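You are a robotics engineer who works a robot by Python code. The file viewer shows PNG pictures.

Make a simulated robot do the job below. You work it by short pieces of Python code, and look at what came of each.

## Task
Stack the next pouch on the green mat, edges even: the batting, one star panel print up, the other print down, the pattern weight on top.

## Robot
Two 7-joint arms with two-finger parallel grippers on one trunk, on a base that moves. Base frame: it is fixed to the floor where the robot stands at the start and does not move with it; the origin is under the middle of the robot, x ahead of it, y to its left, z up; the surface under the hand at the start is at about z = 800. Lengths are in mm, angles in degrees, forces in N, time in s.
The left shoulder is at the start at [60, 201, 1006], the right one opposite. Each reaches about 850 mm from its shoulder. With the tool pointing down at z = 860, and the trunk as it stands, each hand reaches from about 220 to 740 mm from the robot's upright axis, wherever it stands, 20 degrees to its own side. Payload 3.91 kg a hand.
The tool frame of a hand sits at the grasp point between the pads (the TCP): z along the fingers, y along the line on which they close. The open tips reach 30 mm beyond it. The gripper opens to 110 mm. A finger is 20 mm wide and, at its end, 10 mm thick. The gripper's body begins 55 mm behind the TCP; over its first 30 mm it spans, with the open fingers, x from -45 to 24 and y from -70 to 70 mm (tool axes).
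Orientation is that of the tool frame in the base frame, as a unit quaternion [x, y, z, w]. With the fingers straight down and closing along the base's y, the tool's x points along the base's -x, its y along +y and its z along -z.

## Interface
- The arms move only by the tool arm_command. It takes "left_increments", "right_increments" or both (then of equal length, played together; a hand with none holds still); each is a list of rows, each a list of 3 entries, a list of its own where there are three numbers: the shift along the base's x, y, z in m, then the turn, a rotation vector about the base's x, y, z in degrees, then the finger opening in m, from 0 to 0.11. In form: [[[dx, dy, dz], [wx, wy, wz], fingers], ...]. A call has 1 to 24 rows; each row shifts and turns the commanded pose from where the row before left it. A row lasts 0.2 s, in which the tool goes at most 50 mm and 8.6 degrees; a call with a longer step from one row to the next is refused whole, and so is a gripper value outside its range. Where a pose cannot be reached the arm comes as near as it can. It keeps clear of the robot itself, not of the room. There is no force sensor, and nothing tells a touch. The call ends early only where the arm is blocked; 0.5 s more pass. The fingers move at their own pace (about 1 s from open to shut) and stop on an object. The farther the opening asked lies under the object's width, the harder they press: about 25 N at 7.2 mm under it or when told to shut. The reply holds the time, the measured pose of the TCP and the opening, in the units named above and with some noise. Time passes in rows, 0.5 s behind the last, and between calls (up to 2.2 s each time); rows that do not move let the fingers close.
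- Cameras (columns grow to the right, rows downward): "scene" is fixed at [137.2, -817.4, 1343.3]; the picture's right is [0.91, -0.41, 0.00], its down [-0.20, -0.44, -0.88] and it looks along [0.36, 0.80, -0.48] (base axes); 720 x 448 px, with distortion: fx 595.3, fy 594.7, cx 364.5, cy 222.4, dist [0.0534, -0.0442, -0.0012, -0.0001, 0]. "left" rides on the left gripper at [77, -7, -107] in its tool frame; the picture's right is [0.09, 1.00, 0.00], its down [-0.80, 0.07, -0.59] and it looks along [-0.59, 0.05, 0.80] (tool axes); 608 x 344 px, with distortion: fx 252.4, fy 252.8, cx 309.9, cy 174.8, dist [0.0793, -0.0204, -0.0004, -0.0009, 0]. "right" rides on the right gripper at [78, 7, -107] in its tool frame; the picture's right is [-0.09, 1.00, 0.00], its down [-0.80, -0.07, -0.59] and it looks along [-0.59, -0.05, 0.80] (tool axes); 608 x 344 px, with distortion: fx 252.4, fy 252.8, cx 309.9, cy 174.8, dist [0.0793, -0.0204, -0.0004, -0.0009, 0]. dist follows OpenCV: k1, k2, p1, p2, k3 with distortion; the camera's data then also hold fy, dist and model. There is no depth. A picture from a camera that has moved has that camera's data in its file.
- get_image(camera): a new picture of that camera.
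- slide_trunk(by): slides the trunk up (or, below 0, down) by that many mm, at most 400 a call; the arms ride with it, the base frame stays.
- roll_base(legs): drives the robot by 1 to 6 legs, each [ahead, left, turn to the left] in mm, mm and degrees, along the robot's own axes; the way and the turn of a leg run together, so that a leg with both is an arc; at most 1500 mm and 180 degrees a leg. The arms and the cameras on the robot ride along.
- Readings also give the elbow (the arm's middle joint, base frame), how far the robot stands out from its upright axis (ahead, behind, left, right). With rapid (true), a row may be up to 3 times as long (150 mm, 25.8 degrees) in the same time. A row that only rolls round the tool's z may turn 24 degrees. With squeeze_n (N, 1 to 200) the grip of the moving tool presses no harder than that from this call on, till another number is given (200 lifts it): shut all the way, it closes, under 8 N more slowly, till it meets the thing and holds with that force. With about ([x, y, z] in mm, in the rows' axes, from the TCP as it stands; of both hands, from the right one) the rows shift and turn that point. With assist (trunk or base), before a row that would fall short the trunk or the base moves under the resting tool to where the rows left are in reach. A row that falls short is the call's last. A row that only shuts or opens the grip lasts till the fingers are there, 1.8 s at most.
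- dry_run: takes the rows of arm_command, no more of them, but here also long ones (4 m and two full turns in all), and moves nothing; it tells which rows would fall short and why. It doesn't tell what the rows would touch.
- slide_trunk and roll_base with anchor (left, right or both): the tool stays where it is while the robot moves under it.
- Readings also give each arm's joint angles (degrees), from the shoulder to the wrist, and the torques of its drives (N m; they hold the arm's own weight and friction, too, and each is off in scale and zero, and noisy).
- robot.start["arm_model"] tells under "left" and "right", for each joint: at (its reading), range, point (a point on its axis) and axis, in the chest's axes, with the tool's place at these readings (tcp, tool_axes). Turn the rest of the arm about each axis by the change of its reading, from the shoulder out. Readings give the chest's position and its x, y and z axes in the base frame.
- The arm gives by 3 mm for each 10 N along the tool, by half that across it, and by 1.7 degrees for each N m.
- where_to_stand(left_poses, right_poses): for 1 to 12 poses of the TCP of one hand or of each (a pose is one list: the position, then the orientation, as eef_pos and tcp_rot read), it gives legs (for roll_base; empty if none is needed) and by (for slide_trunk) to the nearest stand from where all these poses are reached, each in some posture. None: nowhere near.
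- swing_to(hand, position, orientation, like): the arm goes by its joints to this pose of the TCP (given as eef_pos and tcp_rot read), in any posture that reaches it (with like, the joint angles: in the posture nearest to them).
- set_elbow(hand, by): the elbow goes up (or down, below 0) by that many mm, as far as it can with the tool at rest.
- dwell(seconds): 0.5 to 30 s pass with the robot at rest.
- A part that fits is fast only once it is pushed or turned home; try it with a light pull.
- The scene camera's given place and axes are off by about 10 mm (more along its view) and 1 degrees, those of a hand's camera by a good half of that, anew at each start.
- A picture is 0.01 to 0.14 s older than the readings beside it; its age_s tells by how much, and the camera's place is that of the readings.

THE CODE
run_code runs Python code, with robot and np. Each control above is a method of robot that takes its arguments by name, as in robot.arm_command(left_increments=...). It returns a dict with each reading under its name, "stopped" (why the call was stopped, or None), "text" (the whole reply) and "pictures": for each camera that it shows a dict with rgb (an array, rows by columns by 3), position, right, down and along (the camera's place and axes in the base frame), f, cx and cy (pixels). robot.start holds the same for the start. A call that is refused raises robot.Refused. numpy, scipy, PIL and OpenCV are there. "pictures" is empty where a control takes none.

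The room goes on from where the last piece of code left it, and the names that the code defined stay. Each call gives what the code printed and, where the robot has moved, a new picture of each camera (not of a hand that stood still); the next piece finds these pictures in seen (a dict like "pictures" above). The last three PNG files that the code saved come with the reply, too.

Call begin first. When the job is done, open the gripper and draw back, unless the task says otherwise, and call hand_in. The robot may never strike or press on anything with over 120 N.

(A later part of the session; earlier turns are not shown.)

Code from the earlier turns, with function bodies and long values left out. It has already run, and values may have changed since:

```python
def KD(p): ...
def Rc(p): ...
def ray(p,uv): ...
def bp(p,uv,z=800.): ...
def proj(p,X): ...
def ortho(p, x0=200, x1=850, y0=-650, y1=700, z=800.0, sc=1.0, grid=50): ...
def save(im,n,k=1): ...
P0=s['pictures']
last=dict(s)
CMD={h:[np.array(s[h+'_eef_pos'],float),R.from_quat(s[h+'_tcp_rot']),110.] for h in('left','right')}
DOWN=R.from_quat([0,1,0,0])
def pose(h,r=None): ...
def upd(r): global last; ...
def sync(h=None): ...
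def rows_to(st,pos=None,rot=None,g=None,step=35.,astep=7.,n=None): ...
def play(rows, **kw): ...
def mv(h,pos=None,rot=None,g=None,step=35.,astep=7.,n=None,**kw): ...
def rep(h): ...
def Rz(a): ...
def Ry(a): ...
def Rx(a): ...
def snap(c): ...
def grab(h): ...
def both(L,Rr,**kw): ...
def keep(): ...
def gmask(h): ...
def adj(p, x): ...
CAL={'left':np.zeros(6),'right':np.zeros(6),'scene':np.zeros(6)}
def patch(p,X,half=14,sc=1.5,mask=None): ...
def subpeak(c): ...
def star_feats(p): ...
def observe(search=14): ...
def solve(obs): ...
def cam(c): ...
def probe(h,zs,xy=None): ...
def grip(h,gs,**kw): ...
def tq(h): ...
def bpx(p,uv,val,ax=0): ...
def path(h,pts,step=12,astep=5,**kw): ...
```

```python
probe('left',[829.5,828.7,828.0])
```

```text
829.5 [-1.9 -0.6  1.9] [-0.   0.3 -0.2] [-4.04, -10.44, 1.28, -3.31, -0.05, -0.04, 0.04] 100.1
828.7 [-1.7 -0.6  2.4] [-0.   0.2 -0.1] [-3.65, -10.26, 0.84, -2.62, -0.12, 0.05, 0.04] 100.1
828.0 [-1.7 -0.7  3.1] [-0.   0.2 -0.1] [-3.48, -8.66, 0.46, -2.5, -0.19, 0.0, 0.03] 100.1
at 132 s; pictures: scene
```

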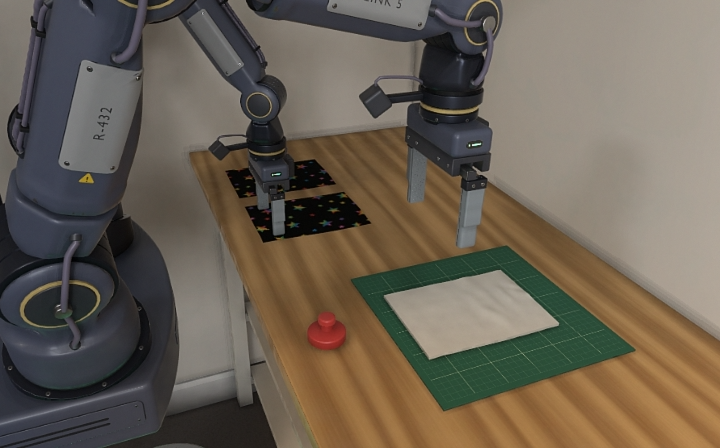

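```python
mv('left',CMD['left'][0]+[-40,0,0],step=4); tq('left')
save(ortho(cam('left'),240,450,60,300,z=800.5,sc=3),'a')
save(ortho(cam('scene'),240,600,50,480,z=800.5,sc=2),'b')
```

```text
left [343.0, 176.6, 831.6] [-2.84, -8.25, 0.81, -1.1, 0.01, 0.22, 0.02] 100.1
at 135 s; pictures: scene, left, a.png, b.png
```

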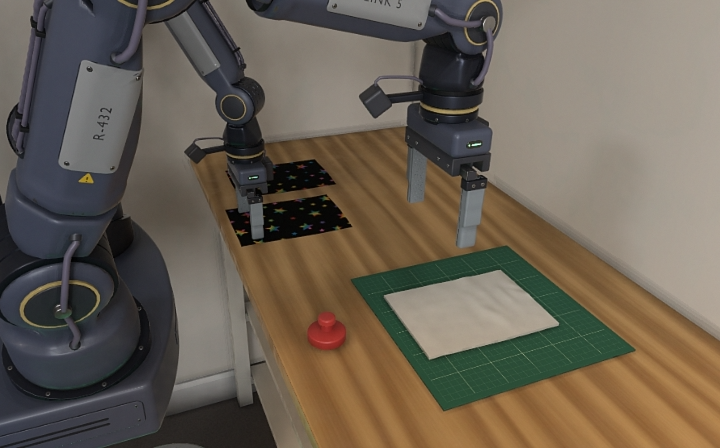

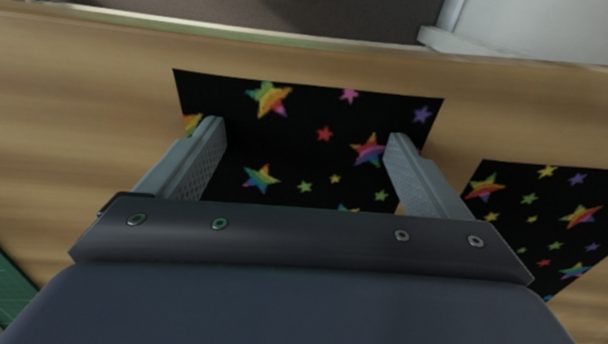

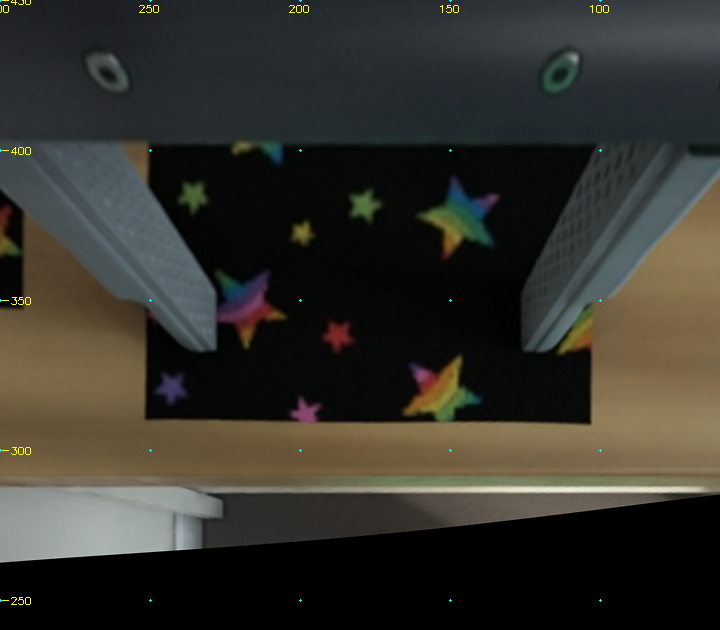

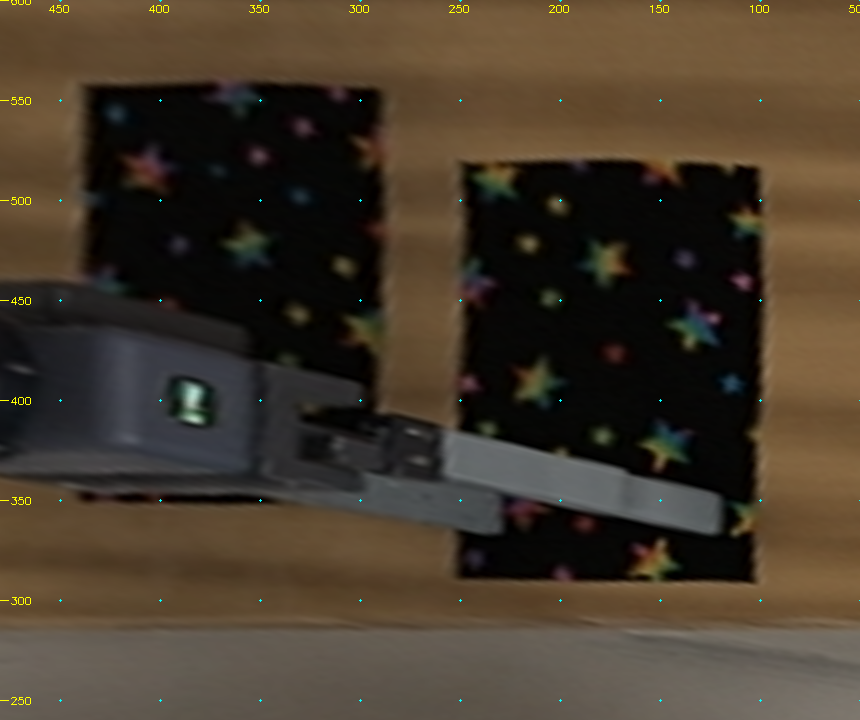

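```python
mv('left',CMD['left'][0]+[-37,0,0],step=4); tq('left')
mv('left',CMD['left'][0]+[0,0,40],step=10)
save(ortho(cam('left'),220,430,60,300,z=800.5,sc=3),'a')
save(cam('scene')['rgb'][180:280,180:360],'b',6)
```

```text
left [304.8, 176.8, 830.2] [-2.86, -6.58, 0.6, -1.14, -0.07, 0.12, 0.05] 100.1
at 138 s; pictures: scene, left, a.png, b.png
```

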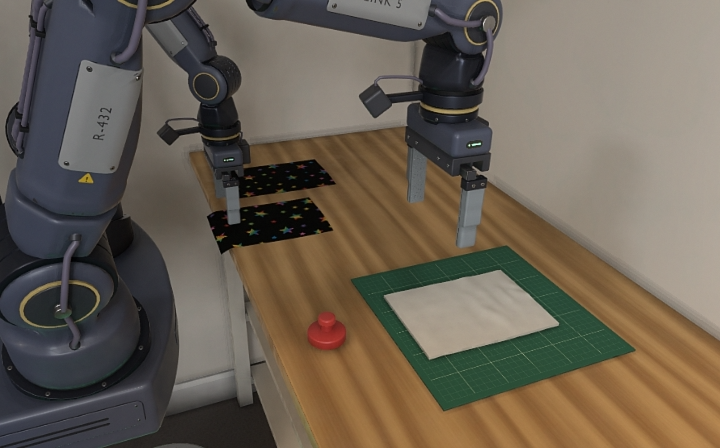

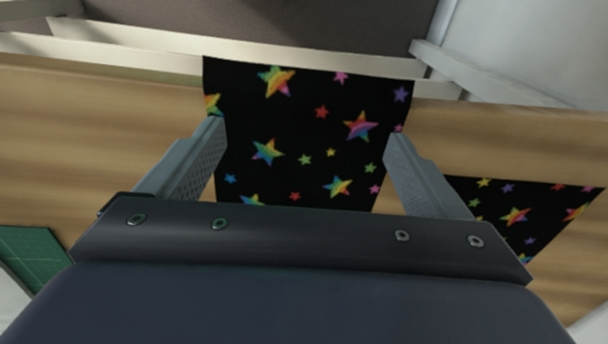

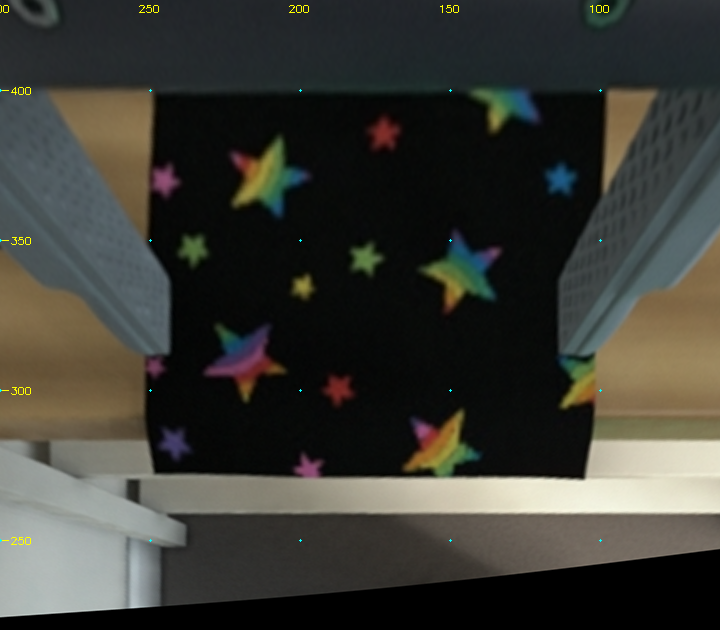

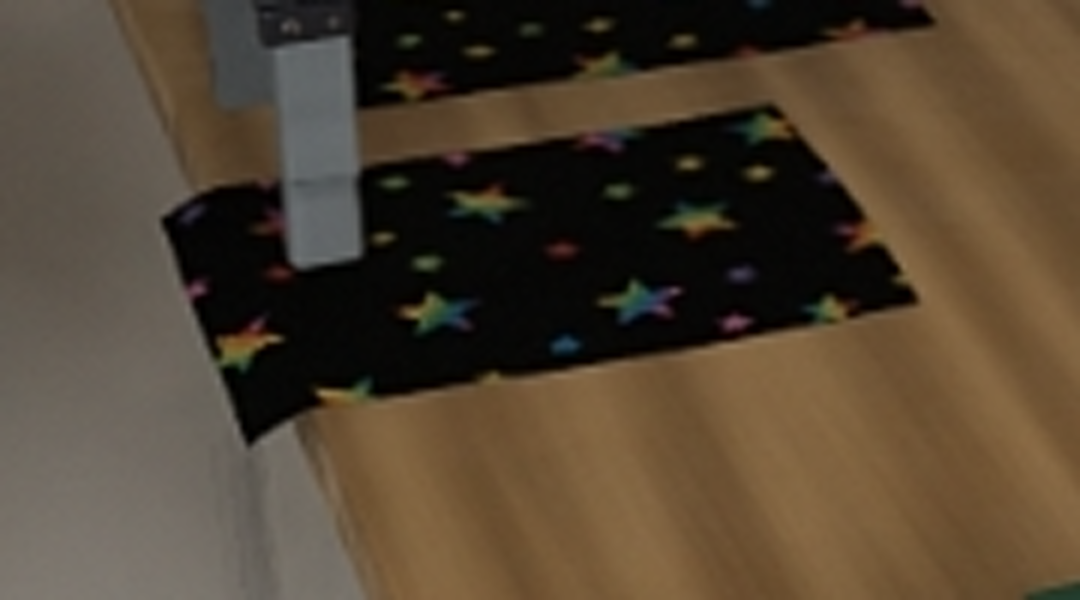

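```python
mv('left',[380,200,980],DOWN,step=30)
mv('right',[330,-450,1080],Rz(-90)*Ry(-25)*DOWN); rep('right'); a=cam('right')['rgb']
mv('right',[250,-500,1080],Rz(-135)*Ry(-35)*DOWN); rep('right'); b=cam('right')['rgb']
save(np.vstack([a[:230][::-1,::-1],b[:230][::-1,::-1]]),'a',2)
print(last['text'])
```

```text
right pos [ 329.3 -451.1 1080.4] err [-0.7 -1.1  0.4] rerr [-0.2  0.2 -0.1] g 109.9 J [-2.8, -5.9, -14.3, 102.4, -47.1, 77.5, 86.9]
right pos [ 249.  -499.4 1080.2] err [-1.   0.6  0.2] rerr [ 0.1  0.2 -0. ] g 109.9 J [4.9, -2.3, -18.0, 98.8, -50.9, 92.7, 118.8]
time: 144.9
left_eef_pos: [377.5, 199.1, 981.1]
left_tcp_rot: [0.001, 1.0, -0.001, -0.002]
left_grip_width: 100.1
left_joint angles: [-21.3, 10.0, -11.2, 111.7, -19.9, 63.7, 19.9]
left_joint torques: [-2.86, -6.73, 1.71, -5.18, -0.08, 0.04, 0.01]
left_elbow: [117.9, 293.8, 1325.2]
right_eef_pos: [249.0, -499.4, 1080.2]
right_tcp_rot: [0.881, 0.365, -0.279, 0.114]
right_grip_width: 109.9
right_joint angles: [4.9, -2.3, -18.0, 98.8, -50.9, 92.7, 118.8]
right_joint torques: [-1.97, -5.58, 1.94, -6.25, -0.71, 0.4, -0.15]
right_elbow: [46.9, -314.0, 1321.3]
right joints allow a turn about the tool's z of: [50.0, -290.0]
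trunk travel left (down, up): [-450.0, 140.0]
robot x, y, heading: [0.4, 1.5, 0.1]
stands out: [428.0, 287.0, 361.0, 564.0]
chest position: [1.1, 0.2, 1005.5]
chest axes: [[1.0, 0.0, -0.0011], [0.0, 1.0, 0.0004], [0.0011, -0.0004, 1.0]]
at 145 s; pictures: scene, right, left, a.png
```

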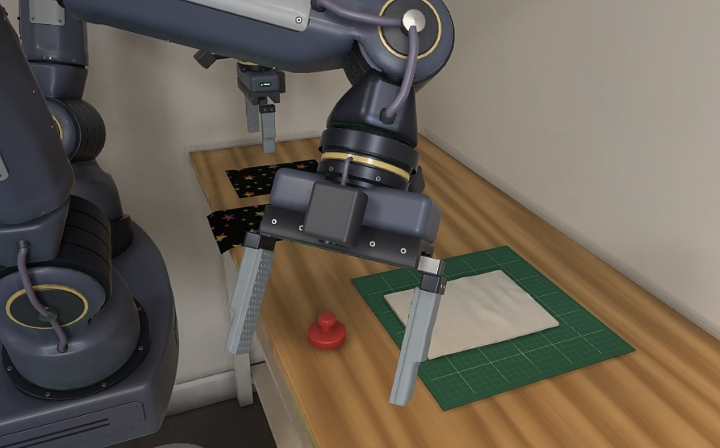

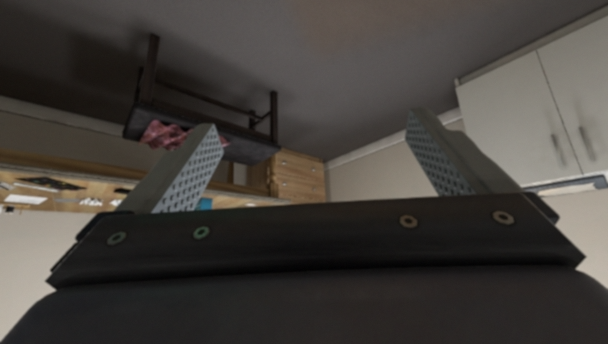

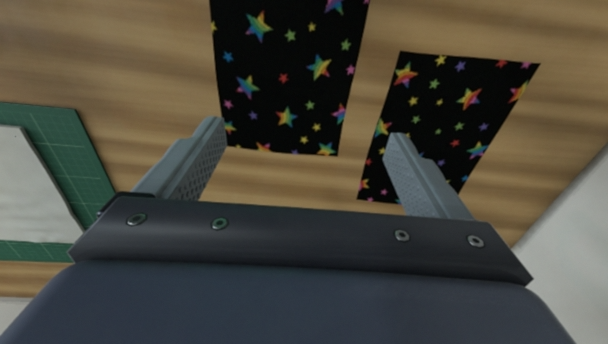

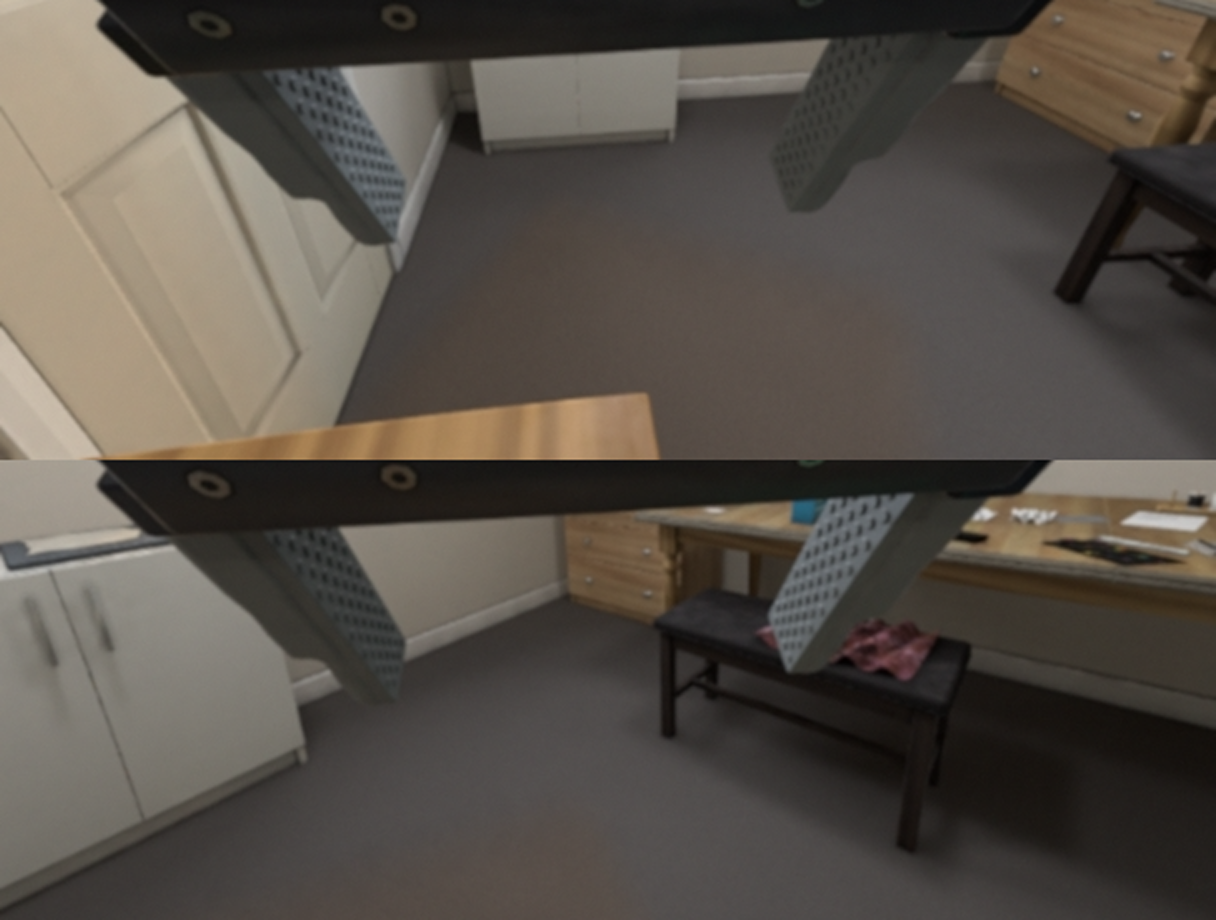

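```python
p=cam('right'); print(bp(p,[[154,35],[274,91]],0), bp(p,[[0,150]],760))
mv('right',[150,-500,1080],Rz(-175)*Ry(-25)*DOWN); rep('right'); p=cam('right')
save(p['rgb'][:230][::-1,::-1],'a',2)
save(ortho(p,-1600,200,-1400,700,z=0,sc=0.5,grid=200),'b')
```

```text
[[ -965.08295257  -550.63819889     0.        ]
 [ -965.34290951 -1273.71963036     0.        ]] [[-865.61439937 -212.67088625  760.        ]]
right pos [ 148.7 -500.  1080.9] err [-1.3  0.   0.9] rerr [0.2 0.2 0.1] g 109.9 J [14.1, -11.2, -26.0, 97.7, -37.6, 98.2, 136.4]
at 146 s; pictures: scene, right, a.png, b.png
```

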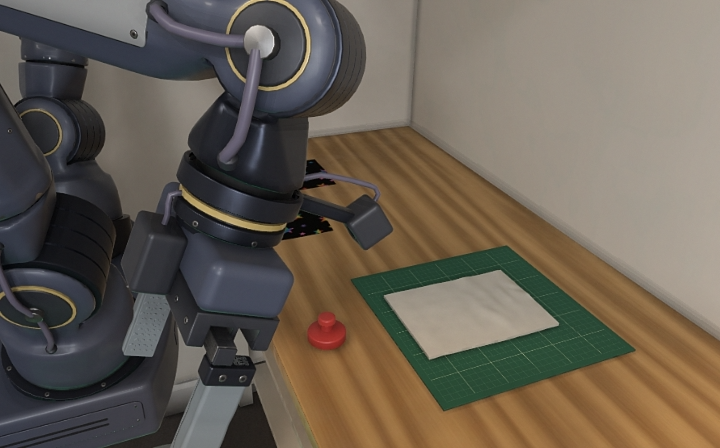

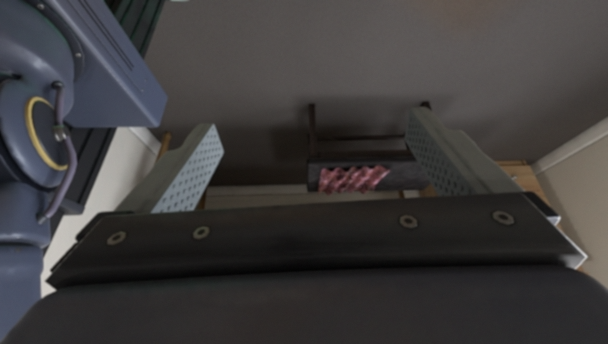

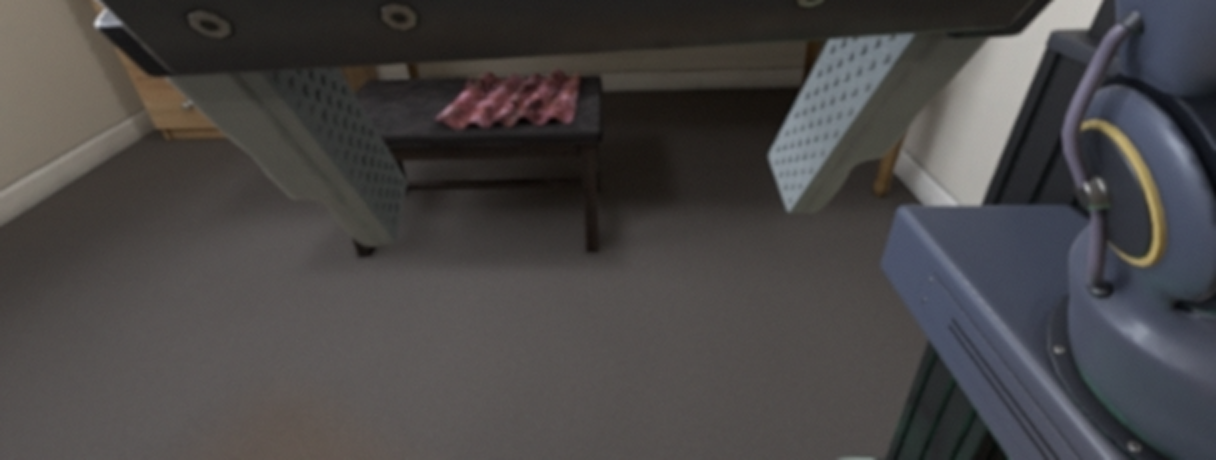

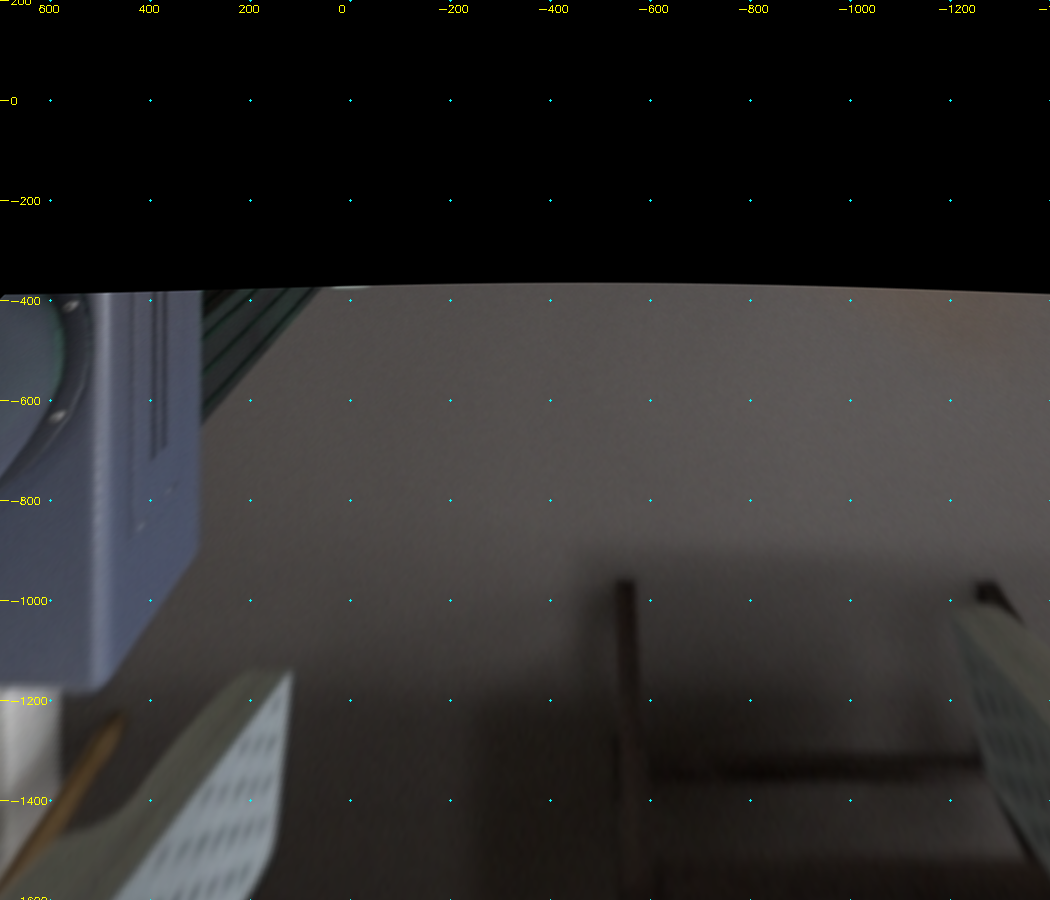

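```python
mv('right',[330,-400,1060],Rz(-90)*DOWN)
mv('right',[370,-185,960],DOWN,70); rep('right')
pw=cam('right'); ps=cam('scene')
save(pw['rgb'][0:200,200:440],'a',4)
save(adj(P0['scene'],CAL['scene'])['rgb'][300:360,296:356],'b',12)
```

```text
right pos [ 370.  -185.9  958.8] err [-0.  -0.9 -1.2] rerr [ 0.1 -0.   0.2] g 69.9 J [-16.3, 11.2, -3.9, 115.5, -21.9, 59.5, 24.4]
at 153 s; pictures: scene, right, a.png, b.png
```

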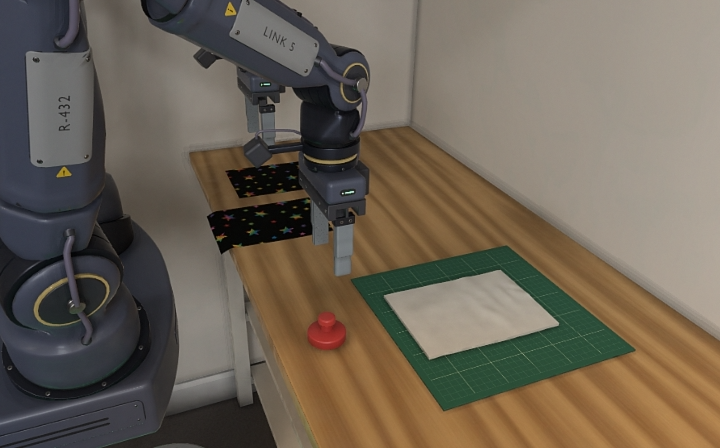

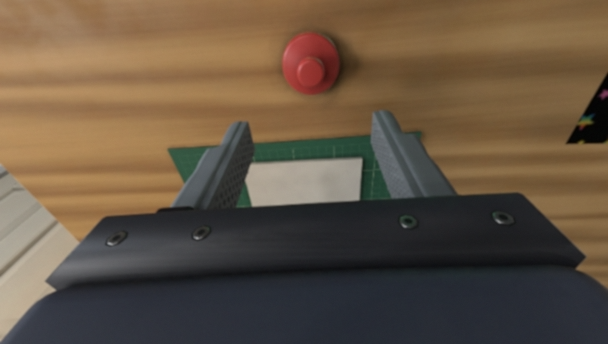

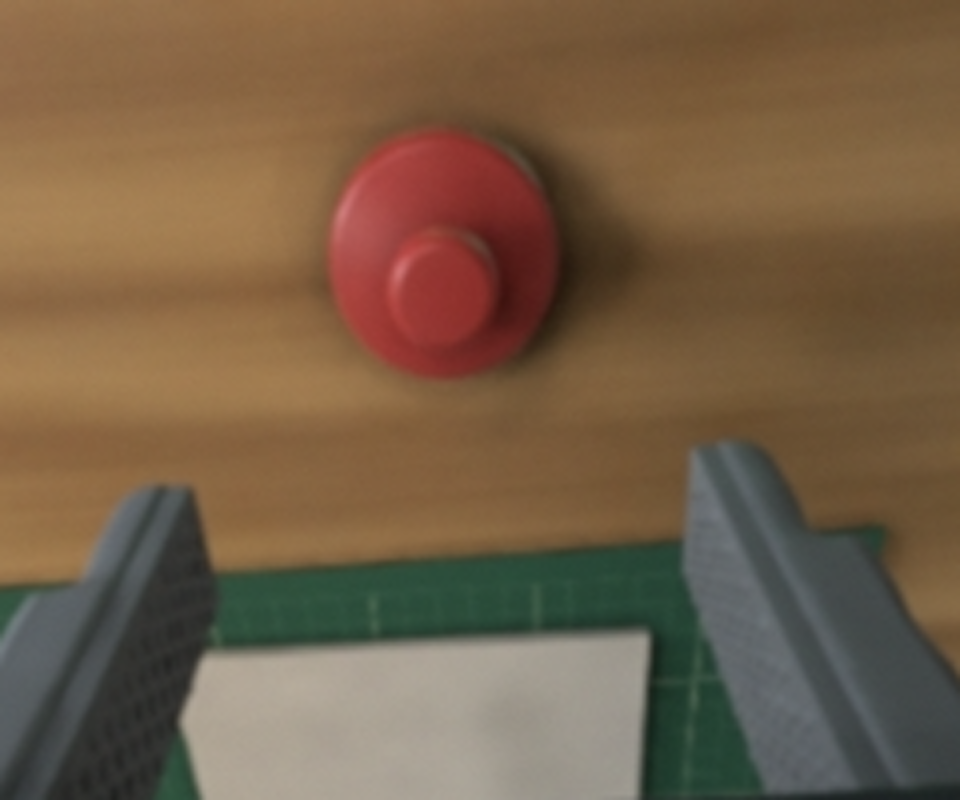

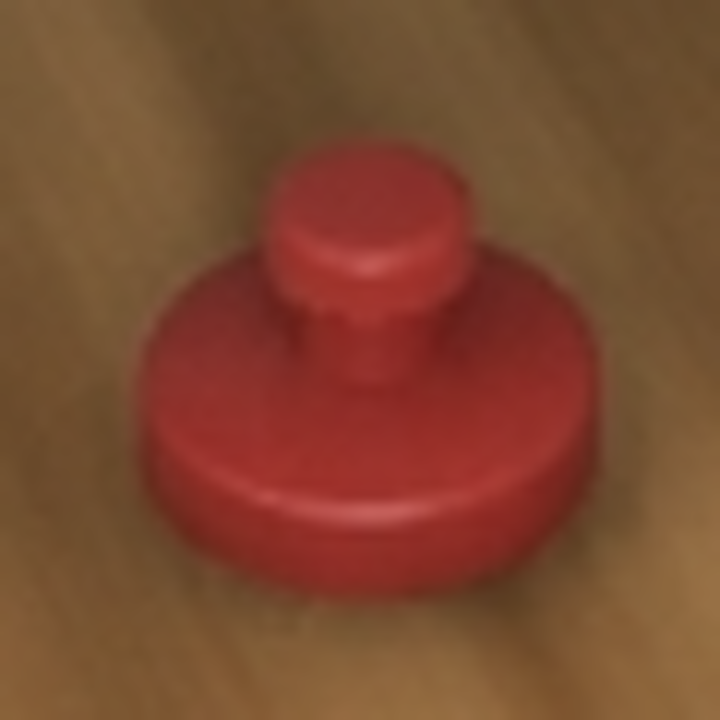

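```python
def tri(ps,uvs):
    A=np.zeros((3,3)); b=np.zeros(3); L=[]
    for p,uv in zip(ps,uvs):
        d=ray(p,[uv])[0]; d/=np.linalg.norm(d); M=np.eye(3)-np.outer(d,d); A+=M; b+=M@p['position']; L.append((M,p['position']))
    X=np.linalg.solve(A,b); return X.round(1),[round(float(np.linalg.norm(M@(X-o))),1) for M,o in L]
print(tri([pw,ps],[(200+443/4-.4,292/4-.4),(296+369/12-.46,300+203/12-.46)]))
print(tri([pw,ps],[(200+443/4-.4,262/4-.4),(296+369/12-.46,300+378/12-.46)]))
```

```text
(array([ 362.5, -183.8,  836.3]), [0.9, 0.9])
(array([ 362.6, -183.8,  811.3]), [0.6, 0.6])
at 153 s; pictures: none, as the robot has not moved
```

```python
mv('right',[363,-184,890],DOWN,50,step=20)
mv('right',[363,-184,849],step=10); rep('right')
grip('right',[30,14,14]); tq('right')
mv('right',[363,-184,890],step=10); tq('right')
```

```text
right pos [ 362.1 -183.1  849.5] err [-0.9  0.9  0.5] rerr [0.1 0.1 0.1] g 49.9 J [-13.0, 24.7, -8.0, 124.1, -28.3, 36.8, 29.2]
right [362.1, -183.2, 849.5] [-3.71, -8.92, 1.4, -4.1, 0.0, -0.06, -0.13] 23.3
right [361.2, -184.4, 891.1] [-3.29, -8.25, 1.62, -5.21, -0.06, -0.02, -0.12] 23.3
at 158 s; pictures: scene, right
```

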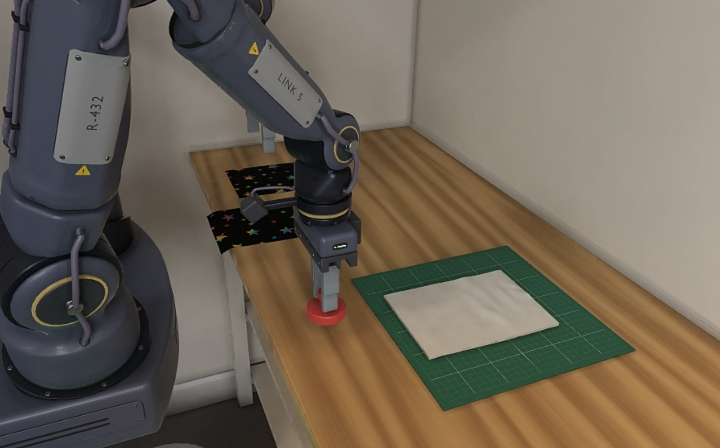

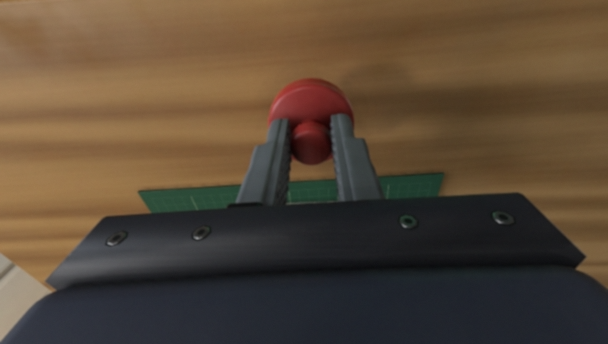

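```python
path('right',[[400,-420,890],[560,-440,890]],step=25)
mv('right',[560,-440,856],step=10)
probe('right',[851,849.5,848.7])
grip('right',[30,50])
mv('right',[560,-440,960],step=20); rep('right')
```

```text
851 [ 0.9 -0.3 -1.5] [-0.1 -0.2  0.1] [-6.59, -19.47, 1.14, -7.23, -0.08, 0.13, -0.09] 23.3
849.5 [-0.4 -1.5 -0.9] [-0.1 -0.2  0.1] [-6.92, -17.97, 1.26, -6.57, 0.08, 0.04, -0.09] 23.3
848.7 [-0.3 -1.3 -0.1] [-0.1 -0.2  0.1] [-6.23, -19.11, 1.06, -6.98, -0.07, 0.12, -0.14] 23.3
right pos [ 559.5 -439.6  960.9] err [-0.5  0.4  0.9] rerr [ 0.  -0.1  0.1] g 50.2 J [13.6, 39.6, -10.4, 56.0, -12.3, 77.4, -19.5]
at 168 s; pictures: scene, right
```

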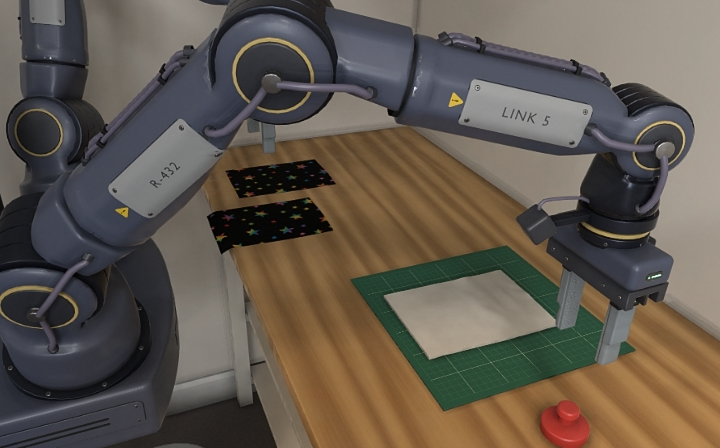

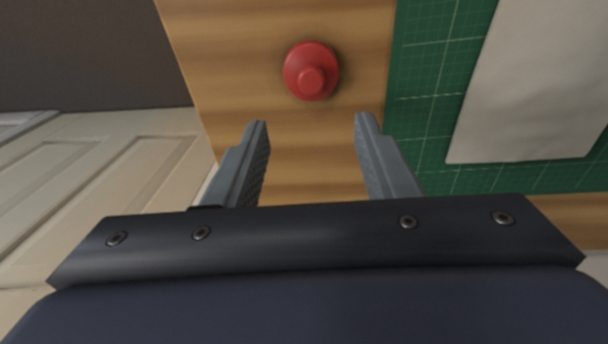

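```python
SIG=10.
def pair(C,al,psi=0.,w=60.,roll=0.,sig=None):
    sig=SIG if sig is None else sig
    G=Rx(roll)*Rz(psi)*Ry(-(90-al)); out={}
    for h,sg in(('left',1),('right',-1)):
        r=G*Rx(-sg*sig)*Rz(-sg*90)*DOWN
        tip=np.array(C,float)+G.apply([0,sg*w,0])
        out[h]=(tip-r.apply([0,0,30]),r)
    return out
mv('right',[450,-250,1000],DOWN)
T=pair([450,0,970],90,w=130)
both((*T['left'],30),(*T['right'],30)); rep('left'); rep('right')
r=upd(robot.roll_base(legs=[[-400,100,0]])); print(r['text']); sync()
```

```text
left pos [ 448.1  135.3 1001.8] err [-1.9  0.1  2.3] rerr [ 0.  -0.1 -0.1] g 30.4 J [-10.5, 20.7, 4.7, 96.2, -12.6, 66.2, -69.9]
right pos [ 449.  -136.7 1000.7] err [-1.  -1.5  1.2] rerr [-0.   0.1  0.2] g 30.3 J [-5.1, 21.4, 11.3, 95.6, -15.0, 66.9, -68.0]
STOPPED stopped in leg 1: the robot was blocked (the scanner: something stands in the base's way); the commanded pose is now the measured one
time: 176.8
left_eef_pos: [425.9, 141.8, 1000.1]
left_tcp_rot: [0.705, 0.704, -0.061, 0.061]
left_grip_width: 30.4
left_joint angles: [-10.5, 20.7, 4.7, 96.2, -12.6, 66.2, -69.8]
left_joint torques: [-3.71, -11.09, 2.26, -5.42, 0.08, -0.08, 0.0]
left_elbow: [158.9, 295.5, 1311.9]
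right_eef_pos: [428.5, -130.0, 1000.3]
right_tcp_rot: [0.705, -0.704, -0.062, -0.061]
right_grip_width: 30.3
right_joint angles: [-5.1, 21.4, 11.3, 95.7, -15.0, 66.9, -67.9]
right_joint torques: [-4.29, -10.58, 2.36, -5.94, 0.12, 0.0, -0.07]
right_elbow: [162.3, -294.4, 1303.7]
trunk travel left (down, up): [-450.0, 140.0]
robot x, y, heading: [-19.2, 9.4, 0.2]
stands out: [507.0, 287.0, 359.0, 371.0]
chest position: [-20.1, 6.0, 1004.7]
chest axes: [[1.0, 0.0, -0.0018], [0.0, 1.0, 0.0], [0.0018, 0.0, 1.0]]
stopped in leg 1: the robot was blocked (the scanner: something stands in the base's way); the commanded pose is now the measured one
at 177 s; pictures: scene, right, left
```

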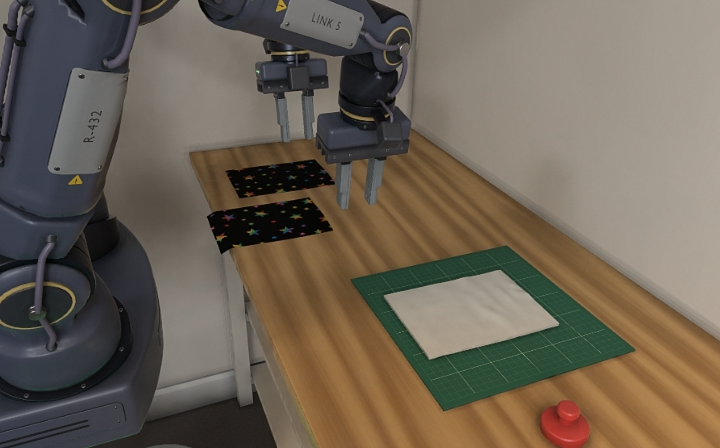

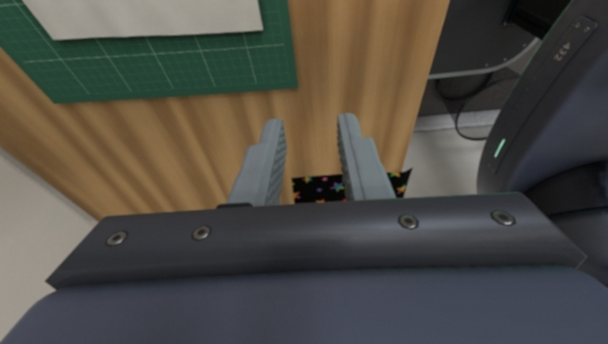

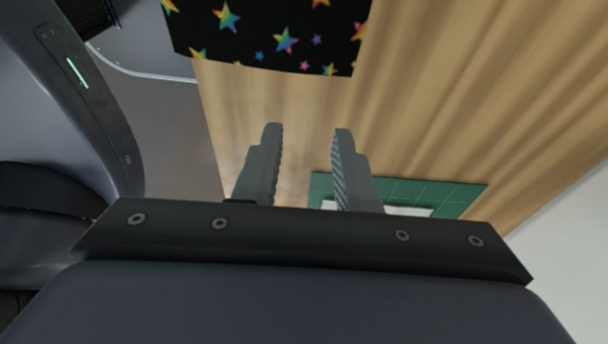

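```python
save(seen['right']['rgb'][0:200,400:608],'c',5)
mv('left',[330,400,1060],Rz(0)*DOWN)
mv('left',[180,440,1080],Rz(90)*DOWN); rep('left')
mv('left',[150,440,1080],Rz(175)*Ry(-5)*DOWN); rep('left'); p=cam('left')
save(p['rgb'][:230][::-1,::-1],'a',2)
save(ortho(p,-1000,300,-300,700,z=0,sc=0.8,grid=100),'b')
```

```text
left pos [ 180.2  438.9 1079. ] err [ 0.2 -1.1 -1. ] rerr [-0.  -0.2  0.2] g 30.4 J [19.3, -22.5, -13.2, 106.5, -21.9, 84.7, 58.0]
left pos [ 151.9  440.  1079.4] err [ 1.9  0.  -0.6] rerr [-0.2  0.2 -0.3] g 30.4 J [40.7, -23.1, -1.3, 107.6, -18.9, 85.8, 133.5]
at 187 s; pictures: scene, left, c.png, a.png, b.png
```

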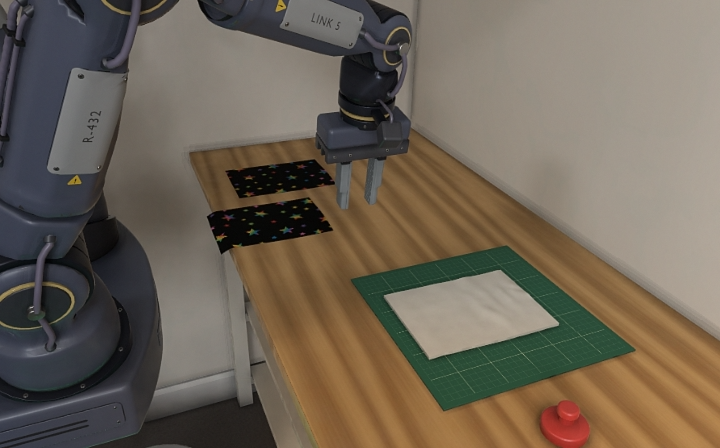

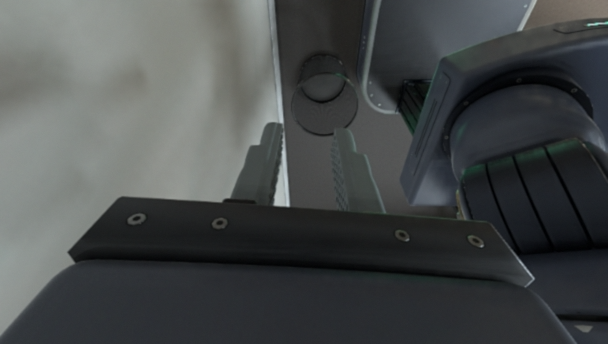

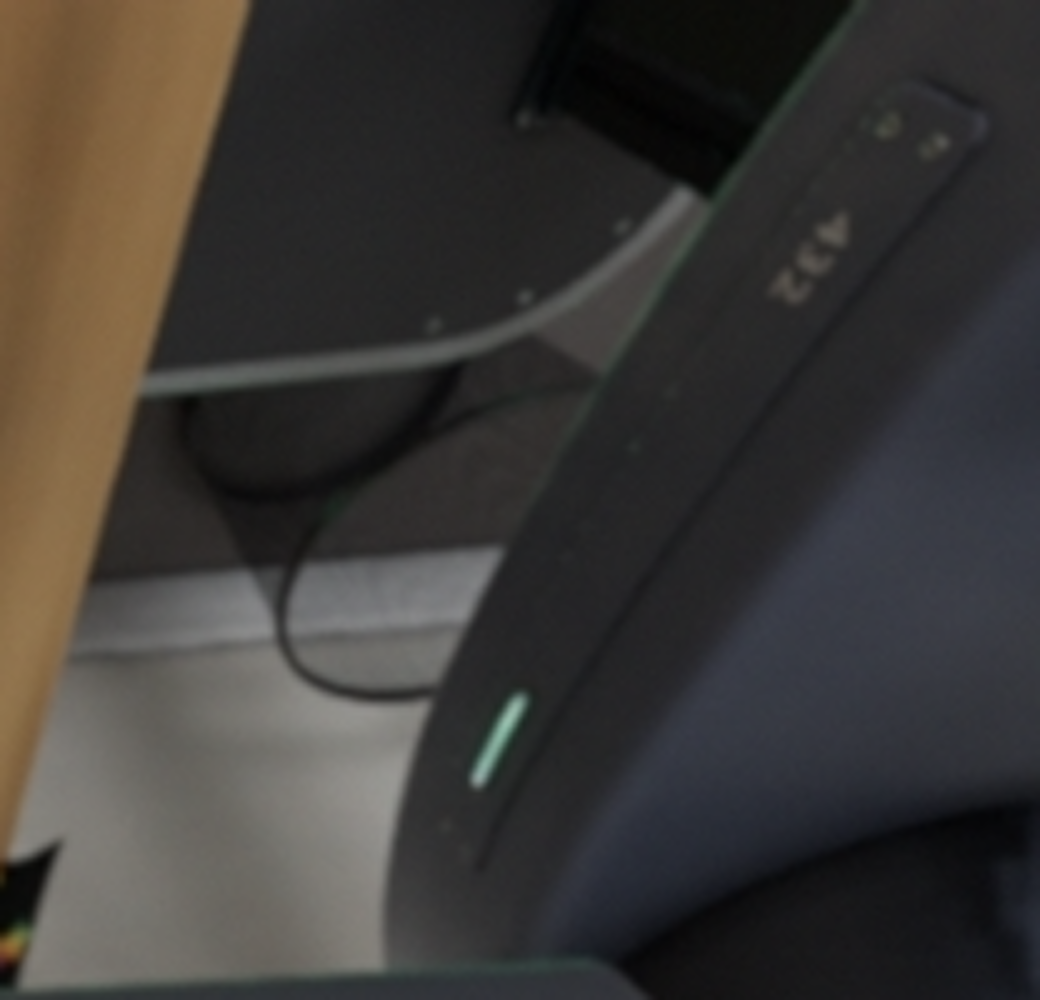

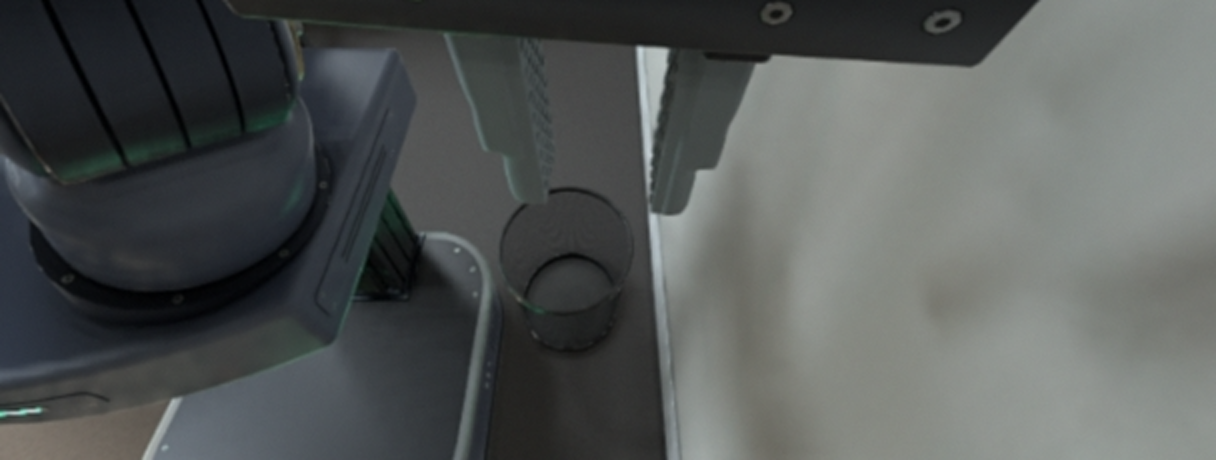

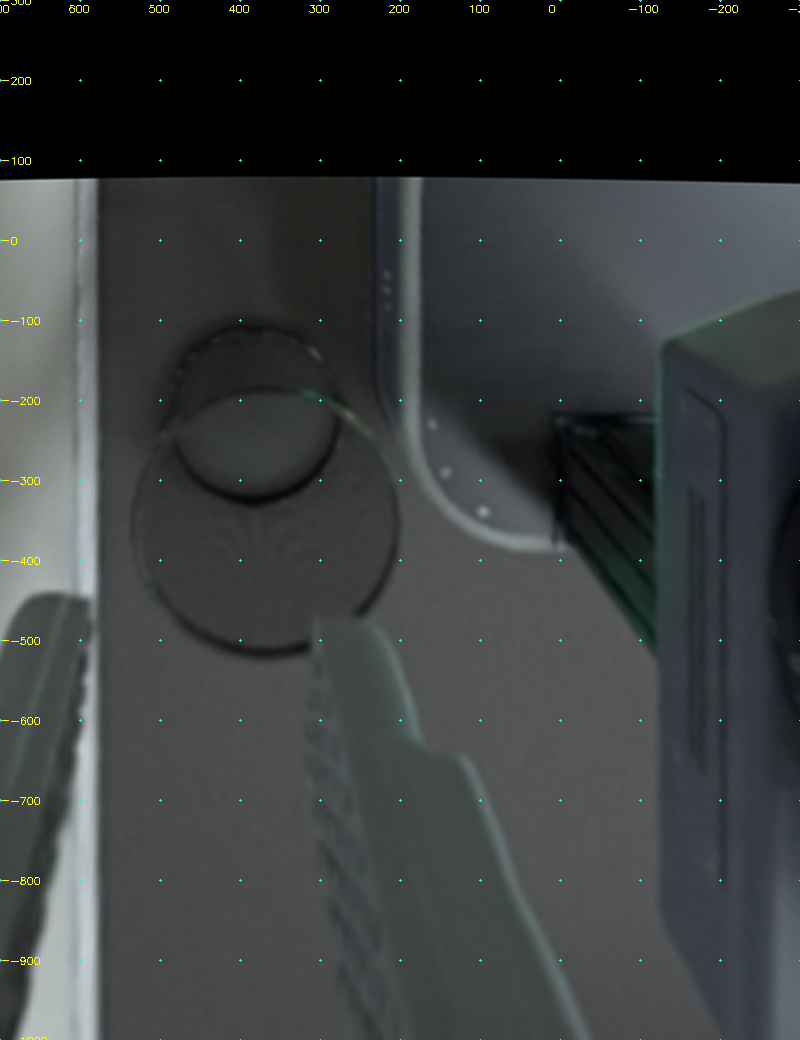

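```python
mv('left',[200,430,1080],Rz(90)*DOWN)
mv('left',[350,350,1060],DOWN)
T=pair([430,0,970],90,w=130)
both((*T['left'],30),(*T['right'],30))
r=upd(robot.roll_base(legs=[[0,-50,0],[-400,0,0]])); print(r['text']); sync()
```

```text
time: 199.7
left_eef_pos: [29.5, 85.4, 999.2]
left_tcp_rot: [0.703, 0.706, -0.062, 0.063]
left_grip_width: 30.4
left_joint angles: [-6.7, 22.0, 10.4, 95.4, -14.7, 66.4, -67.2]
left_joint torques: [-3.92, -11.82, 2.53, -5.15, 0.11, -0.15, 0.03]
left_elbow: [-237.2, 250.4, 1305.6]
right_eef_pos: [30.2, -184.1, 998.7]
right_tcp_rot: [0.706, -0.703, -0.062, -0.061]
right_grip_width: 30.3
right_joint angles: [-4.4, 21.3, 11.1, 95.6, -15.0, 66.8, -68.7]
right_joint torques: [-4.31, -10.86, 2.65, -5.58, 0.12, -0.09, -0.04]
right_elbow: [-238.2, -346.0, 1307.0]
trunk travel left (down, up): [-450.0, 140.0]
robot x, y, heading: [-420.8, -42.4, 0.4]
stands out: [508.0, 287.0, 367.0, 372.0]
chest position: [-419.5, -43.9, 1005.3]
chest axes: [[1.0, 0.0019, -0.0016], [-0.0019, 1.0, 0.0], [0.0016, 0.0, 1.0]]
at 200 s; pictures: scene, right, left
```

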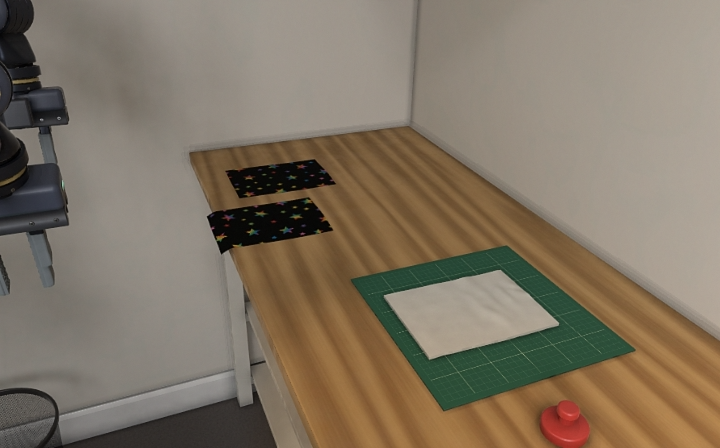

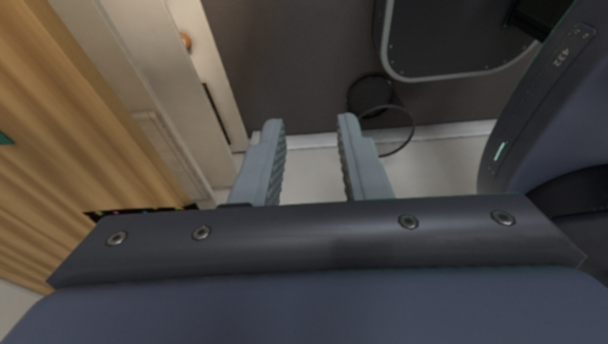

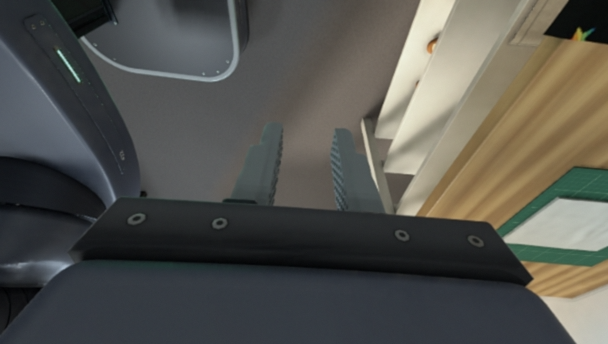

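```python
PS=dict(C=np.array([30.,-49,970]),al=90.,psi=0.,w=130.,roll=0.)
OFF={'left':np.zeros(3),'right':np.zeros(3)}
def prow(wps,step=25.,astep=5.,g=None):
    st={h:list(CMD[h]) for h in CMD}; cur=dict(PS); rows={'left':[],'right':[]}
    for w in wps:
        nx=dict(cur); nx.update({k:(np.array(v,float) if k=='C' else v) for k,v in w.items() if k not in('g','n')})
        gg=w.get('g',g)
        n=w.get('n') or max(1,int(np.ceil(np.linalg.norm(nx['C']-cur['C'])/step)),int(np.ceil(abs(nx['w']-cur['w'])/step)),int(np.ceil(max(abs(nx[k]-cur[k]) for k in('al','psi','roll'))/astep)))
        for i in range(1,n+1):
            q={k:cur[k]+(nx[k]-cur[k])*i/n for k in cur}
            T=pair(**q)
            for h in rows:
                a,st[h]=rows_to(st[h],T[h][0]+OFF[h],T[h][1],gg,n=1); rows[h]+=a
        cur=nx
    return rows,cur
def pdry(wps,**kw):
    rows,_=prow(wps,**kw)
    r=robot.dry_run(left_increments=rows['left'][:24],right_increments=rows['right'][:24]); print(len(rows['left']),r['text'])
def pmv(wps,**kw):
    rows,cur=prow(wps,**kw)
    r=play(rows); PS.update(cur)
    for h in rows:
        if np.linalg.norm(pose(h)[0]-CMD[h][0])>6: print('SHORT',h,r['text'][-700:])
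    return r
def prep(): rep('left'); rep('right')
pdry([dict(C=[180,100,930],al=50,w=90),dict(C=[230,177,800],al=15,w=62)],step=30,astep=6)
```

```text
14 every row is in reach
at 200 s; pictures: scene
```

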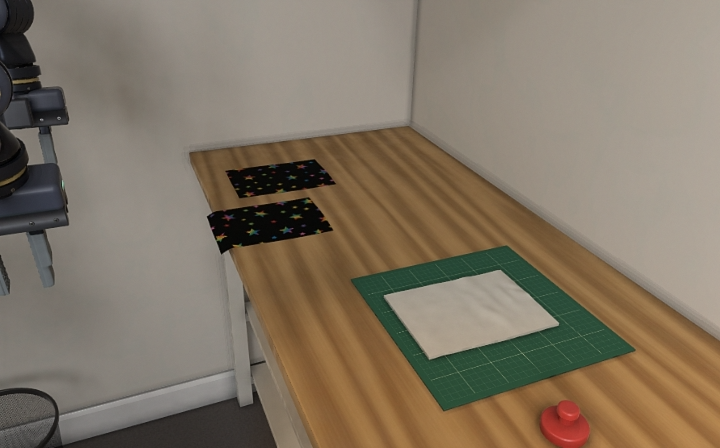

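```python
pmv([dict(C=[180,100,930],al=50,w=90)]); prep()
pmv([dict(C=[225,177,840],al=25,w=70)]); prep(); print(last['text'])
```

```text
left pos [161.6 194.4 952.5] err [ 0.6 -0.8 -0.1] rerr [0.1 0.1 0. ] g 30.4 J [11.0, 25.1, 8.2, 101.3, -23.1, 15.1, -85.6]
right pos [162.1   4.  949.8] err [ 1.1 -0.8 -2.8] rerr [-0.1  0.1 -0.1] g 30.3 J [-38.2, 44.6, -10.6, 90.7, -53.2, 22.3, -21.9]
left pos [198.3 250.7 853.7] err [ 0.1 -1.5  1.2] rerr [-0.   0.4 -0.1] g 30.4 J [26.7, 43.7, 8.0, 103.7, -33.9, -31.3, -93.3]
right pos [198.5 101.4 852.3] err [ 0.3 -0.4 -0.2] rerr [0.2 0.  0.1] g 30.3 J [-73.7, 97.8, -67.6, 82.1, -15.1, -11.8, -2.2]
time: 204.6
left_eef_pos: [198.3, 250.7, 853.7]
left_tcp_rot: [0.629, 0.562, 0.324, 0.429]
left_grip_width: 30.4
left_joint angles: [26.7, 43.7, 8.0, 103.7, -33.9, -31.3, -93.3]
left_joint torques: [-5.09, -17.24, 2.99, -2.84, -0.07, -1.08, -0.02]
left_elbow: [-151.4, 337.1, 1199.0]
right_eef_pos: [198.5, 101.4, 852.3]
right_tcp_rot: [0.627, -0.561, 0.325, -0.432]
right_grip_width: 30.3
right_joint angles: [-73.7, 97.8, -67.6, 82.1, -15.1, -11.8, -2.2]
right_joint torques: [-4.28, -17.67, -6.47, -2.28, 0.11, -0.04, -0.06]
right_elbow: [-267.4, 72.3, 1075.3]
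left joints allow a turn about the tool's z of: [70.0, -360.0]
right joints allow a turn about the tool's z of: [360.0, -20.0]
trunk travel left (down, up): [-450.0, 140.0]
robot x, y, heading: [-420.6, -42.4, 0.4]
stands out: [659.0, 287.0, 457.0, 288.0]
chest position: [-418.3, -43.5, 1005.2]
chest axes: [[1.0, 0.0019, -0.0021], [-0.0019, 1.0, -0.0017], [0.0021, 0.0017, 1.0]]
at 205 s; pictures: scene, right, left
```

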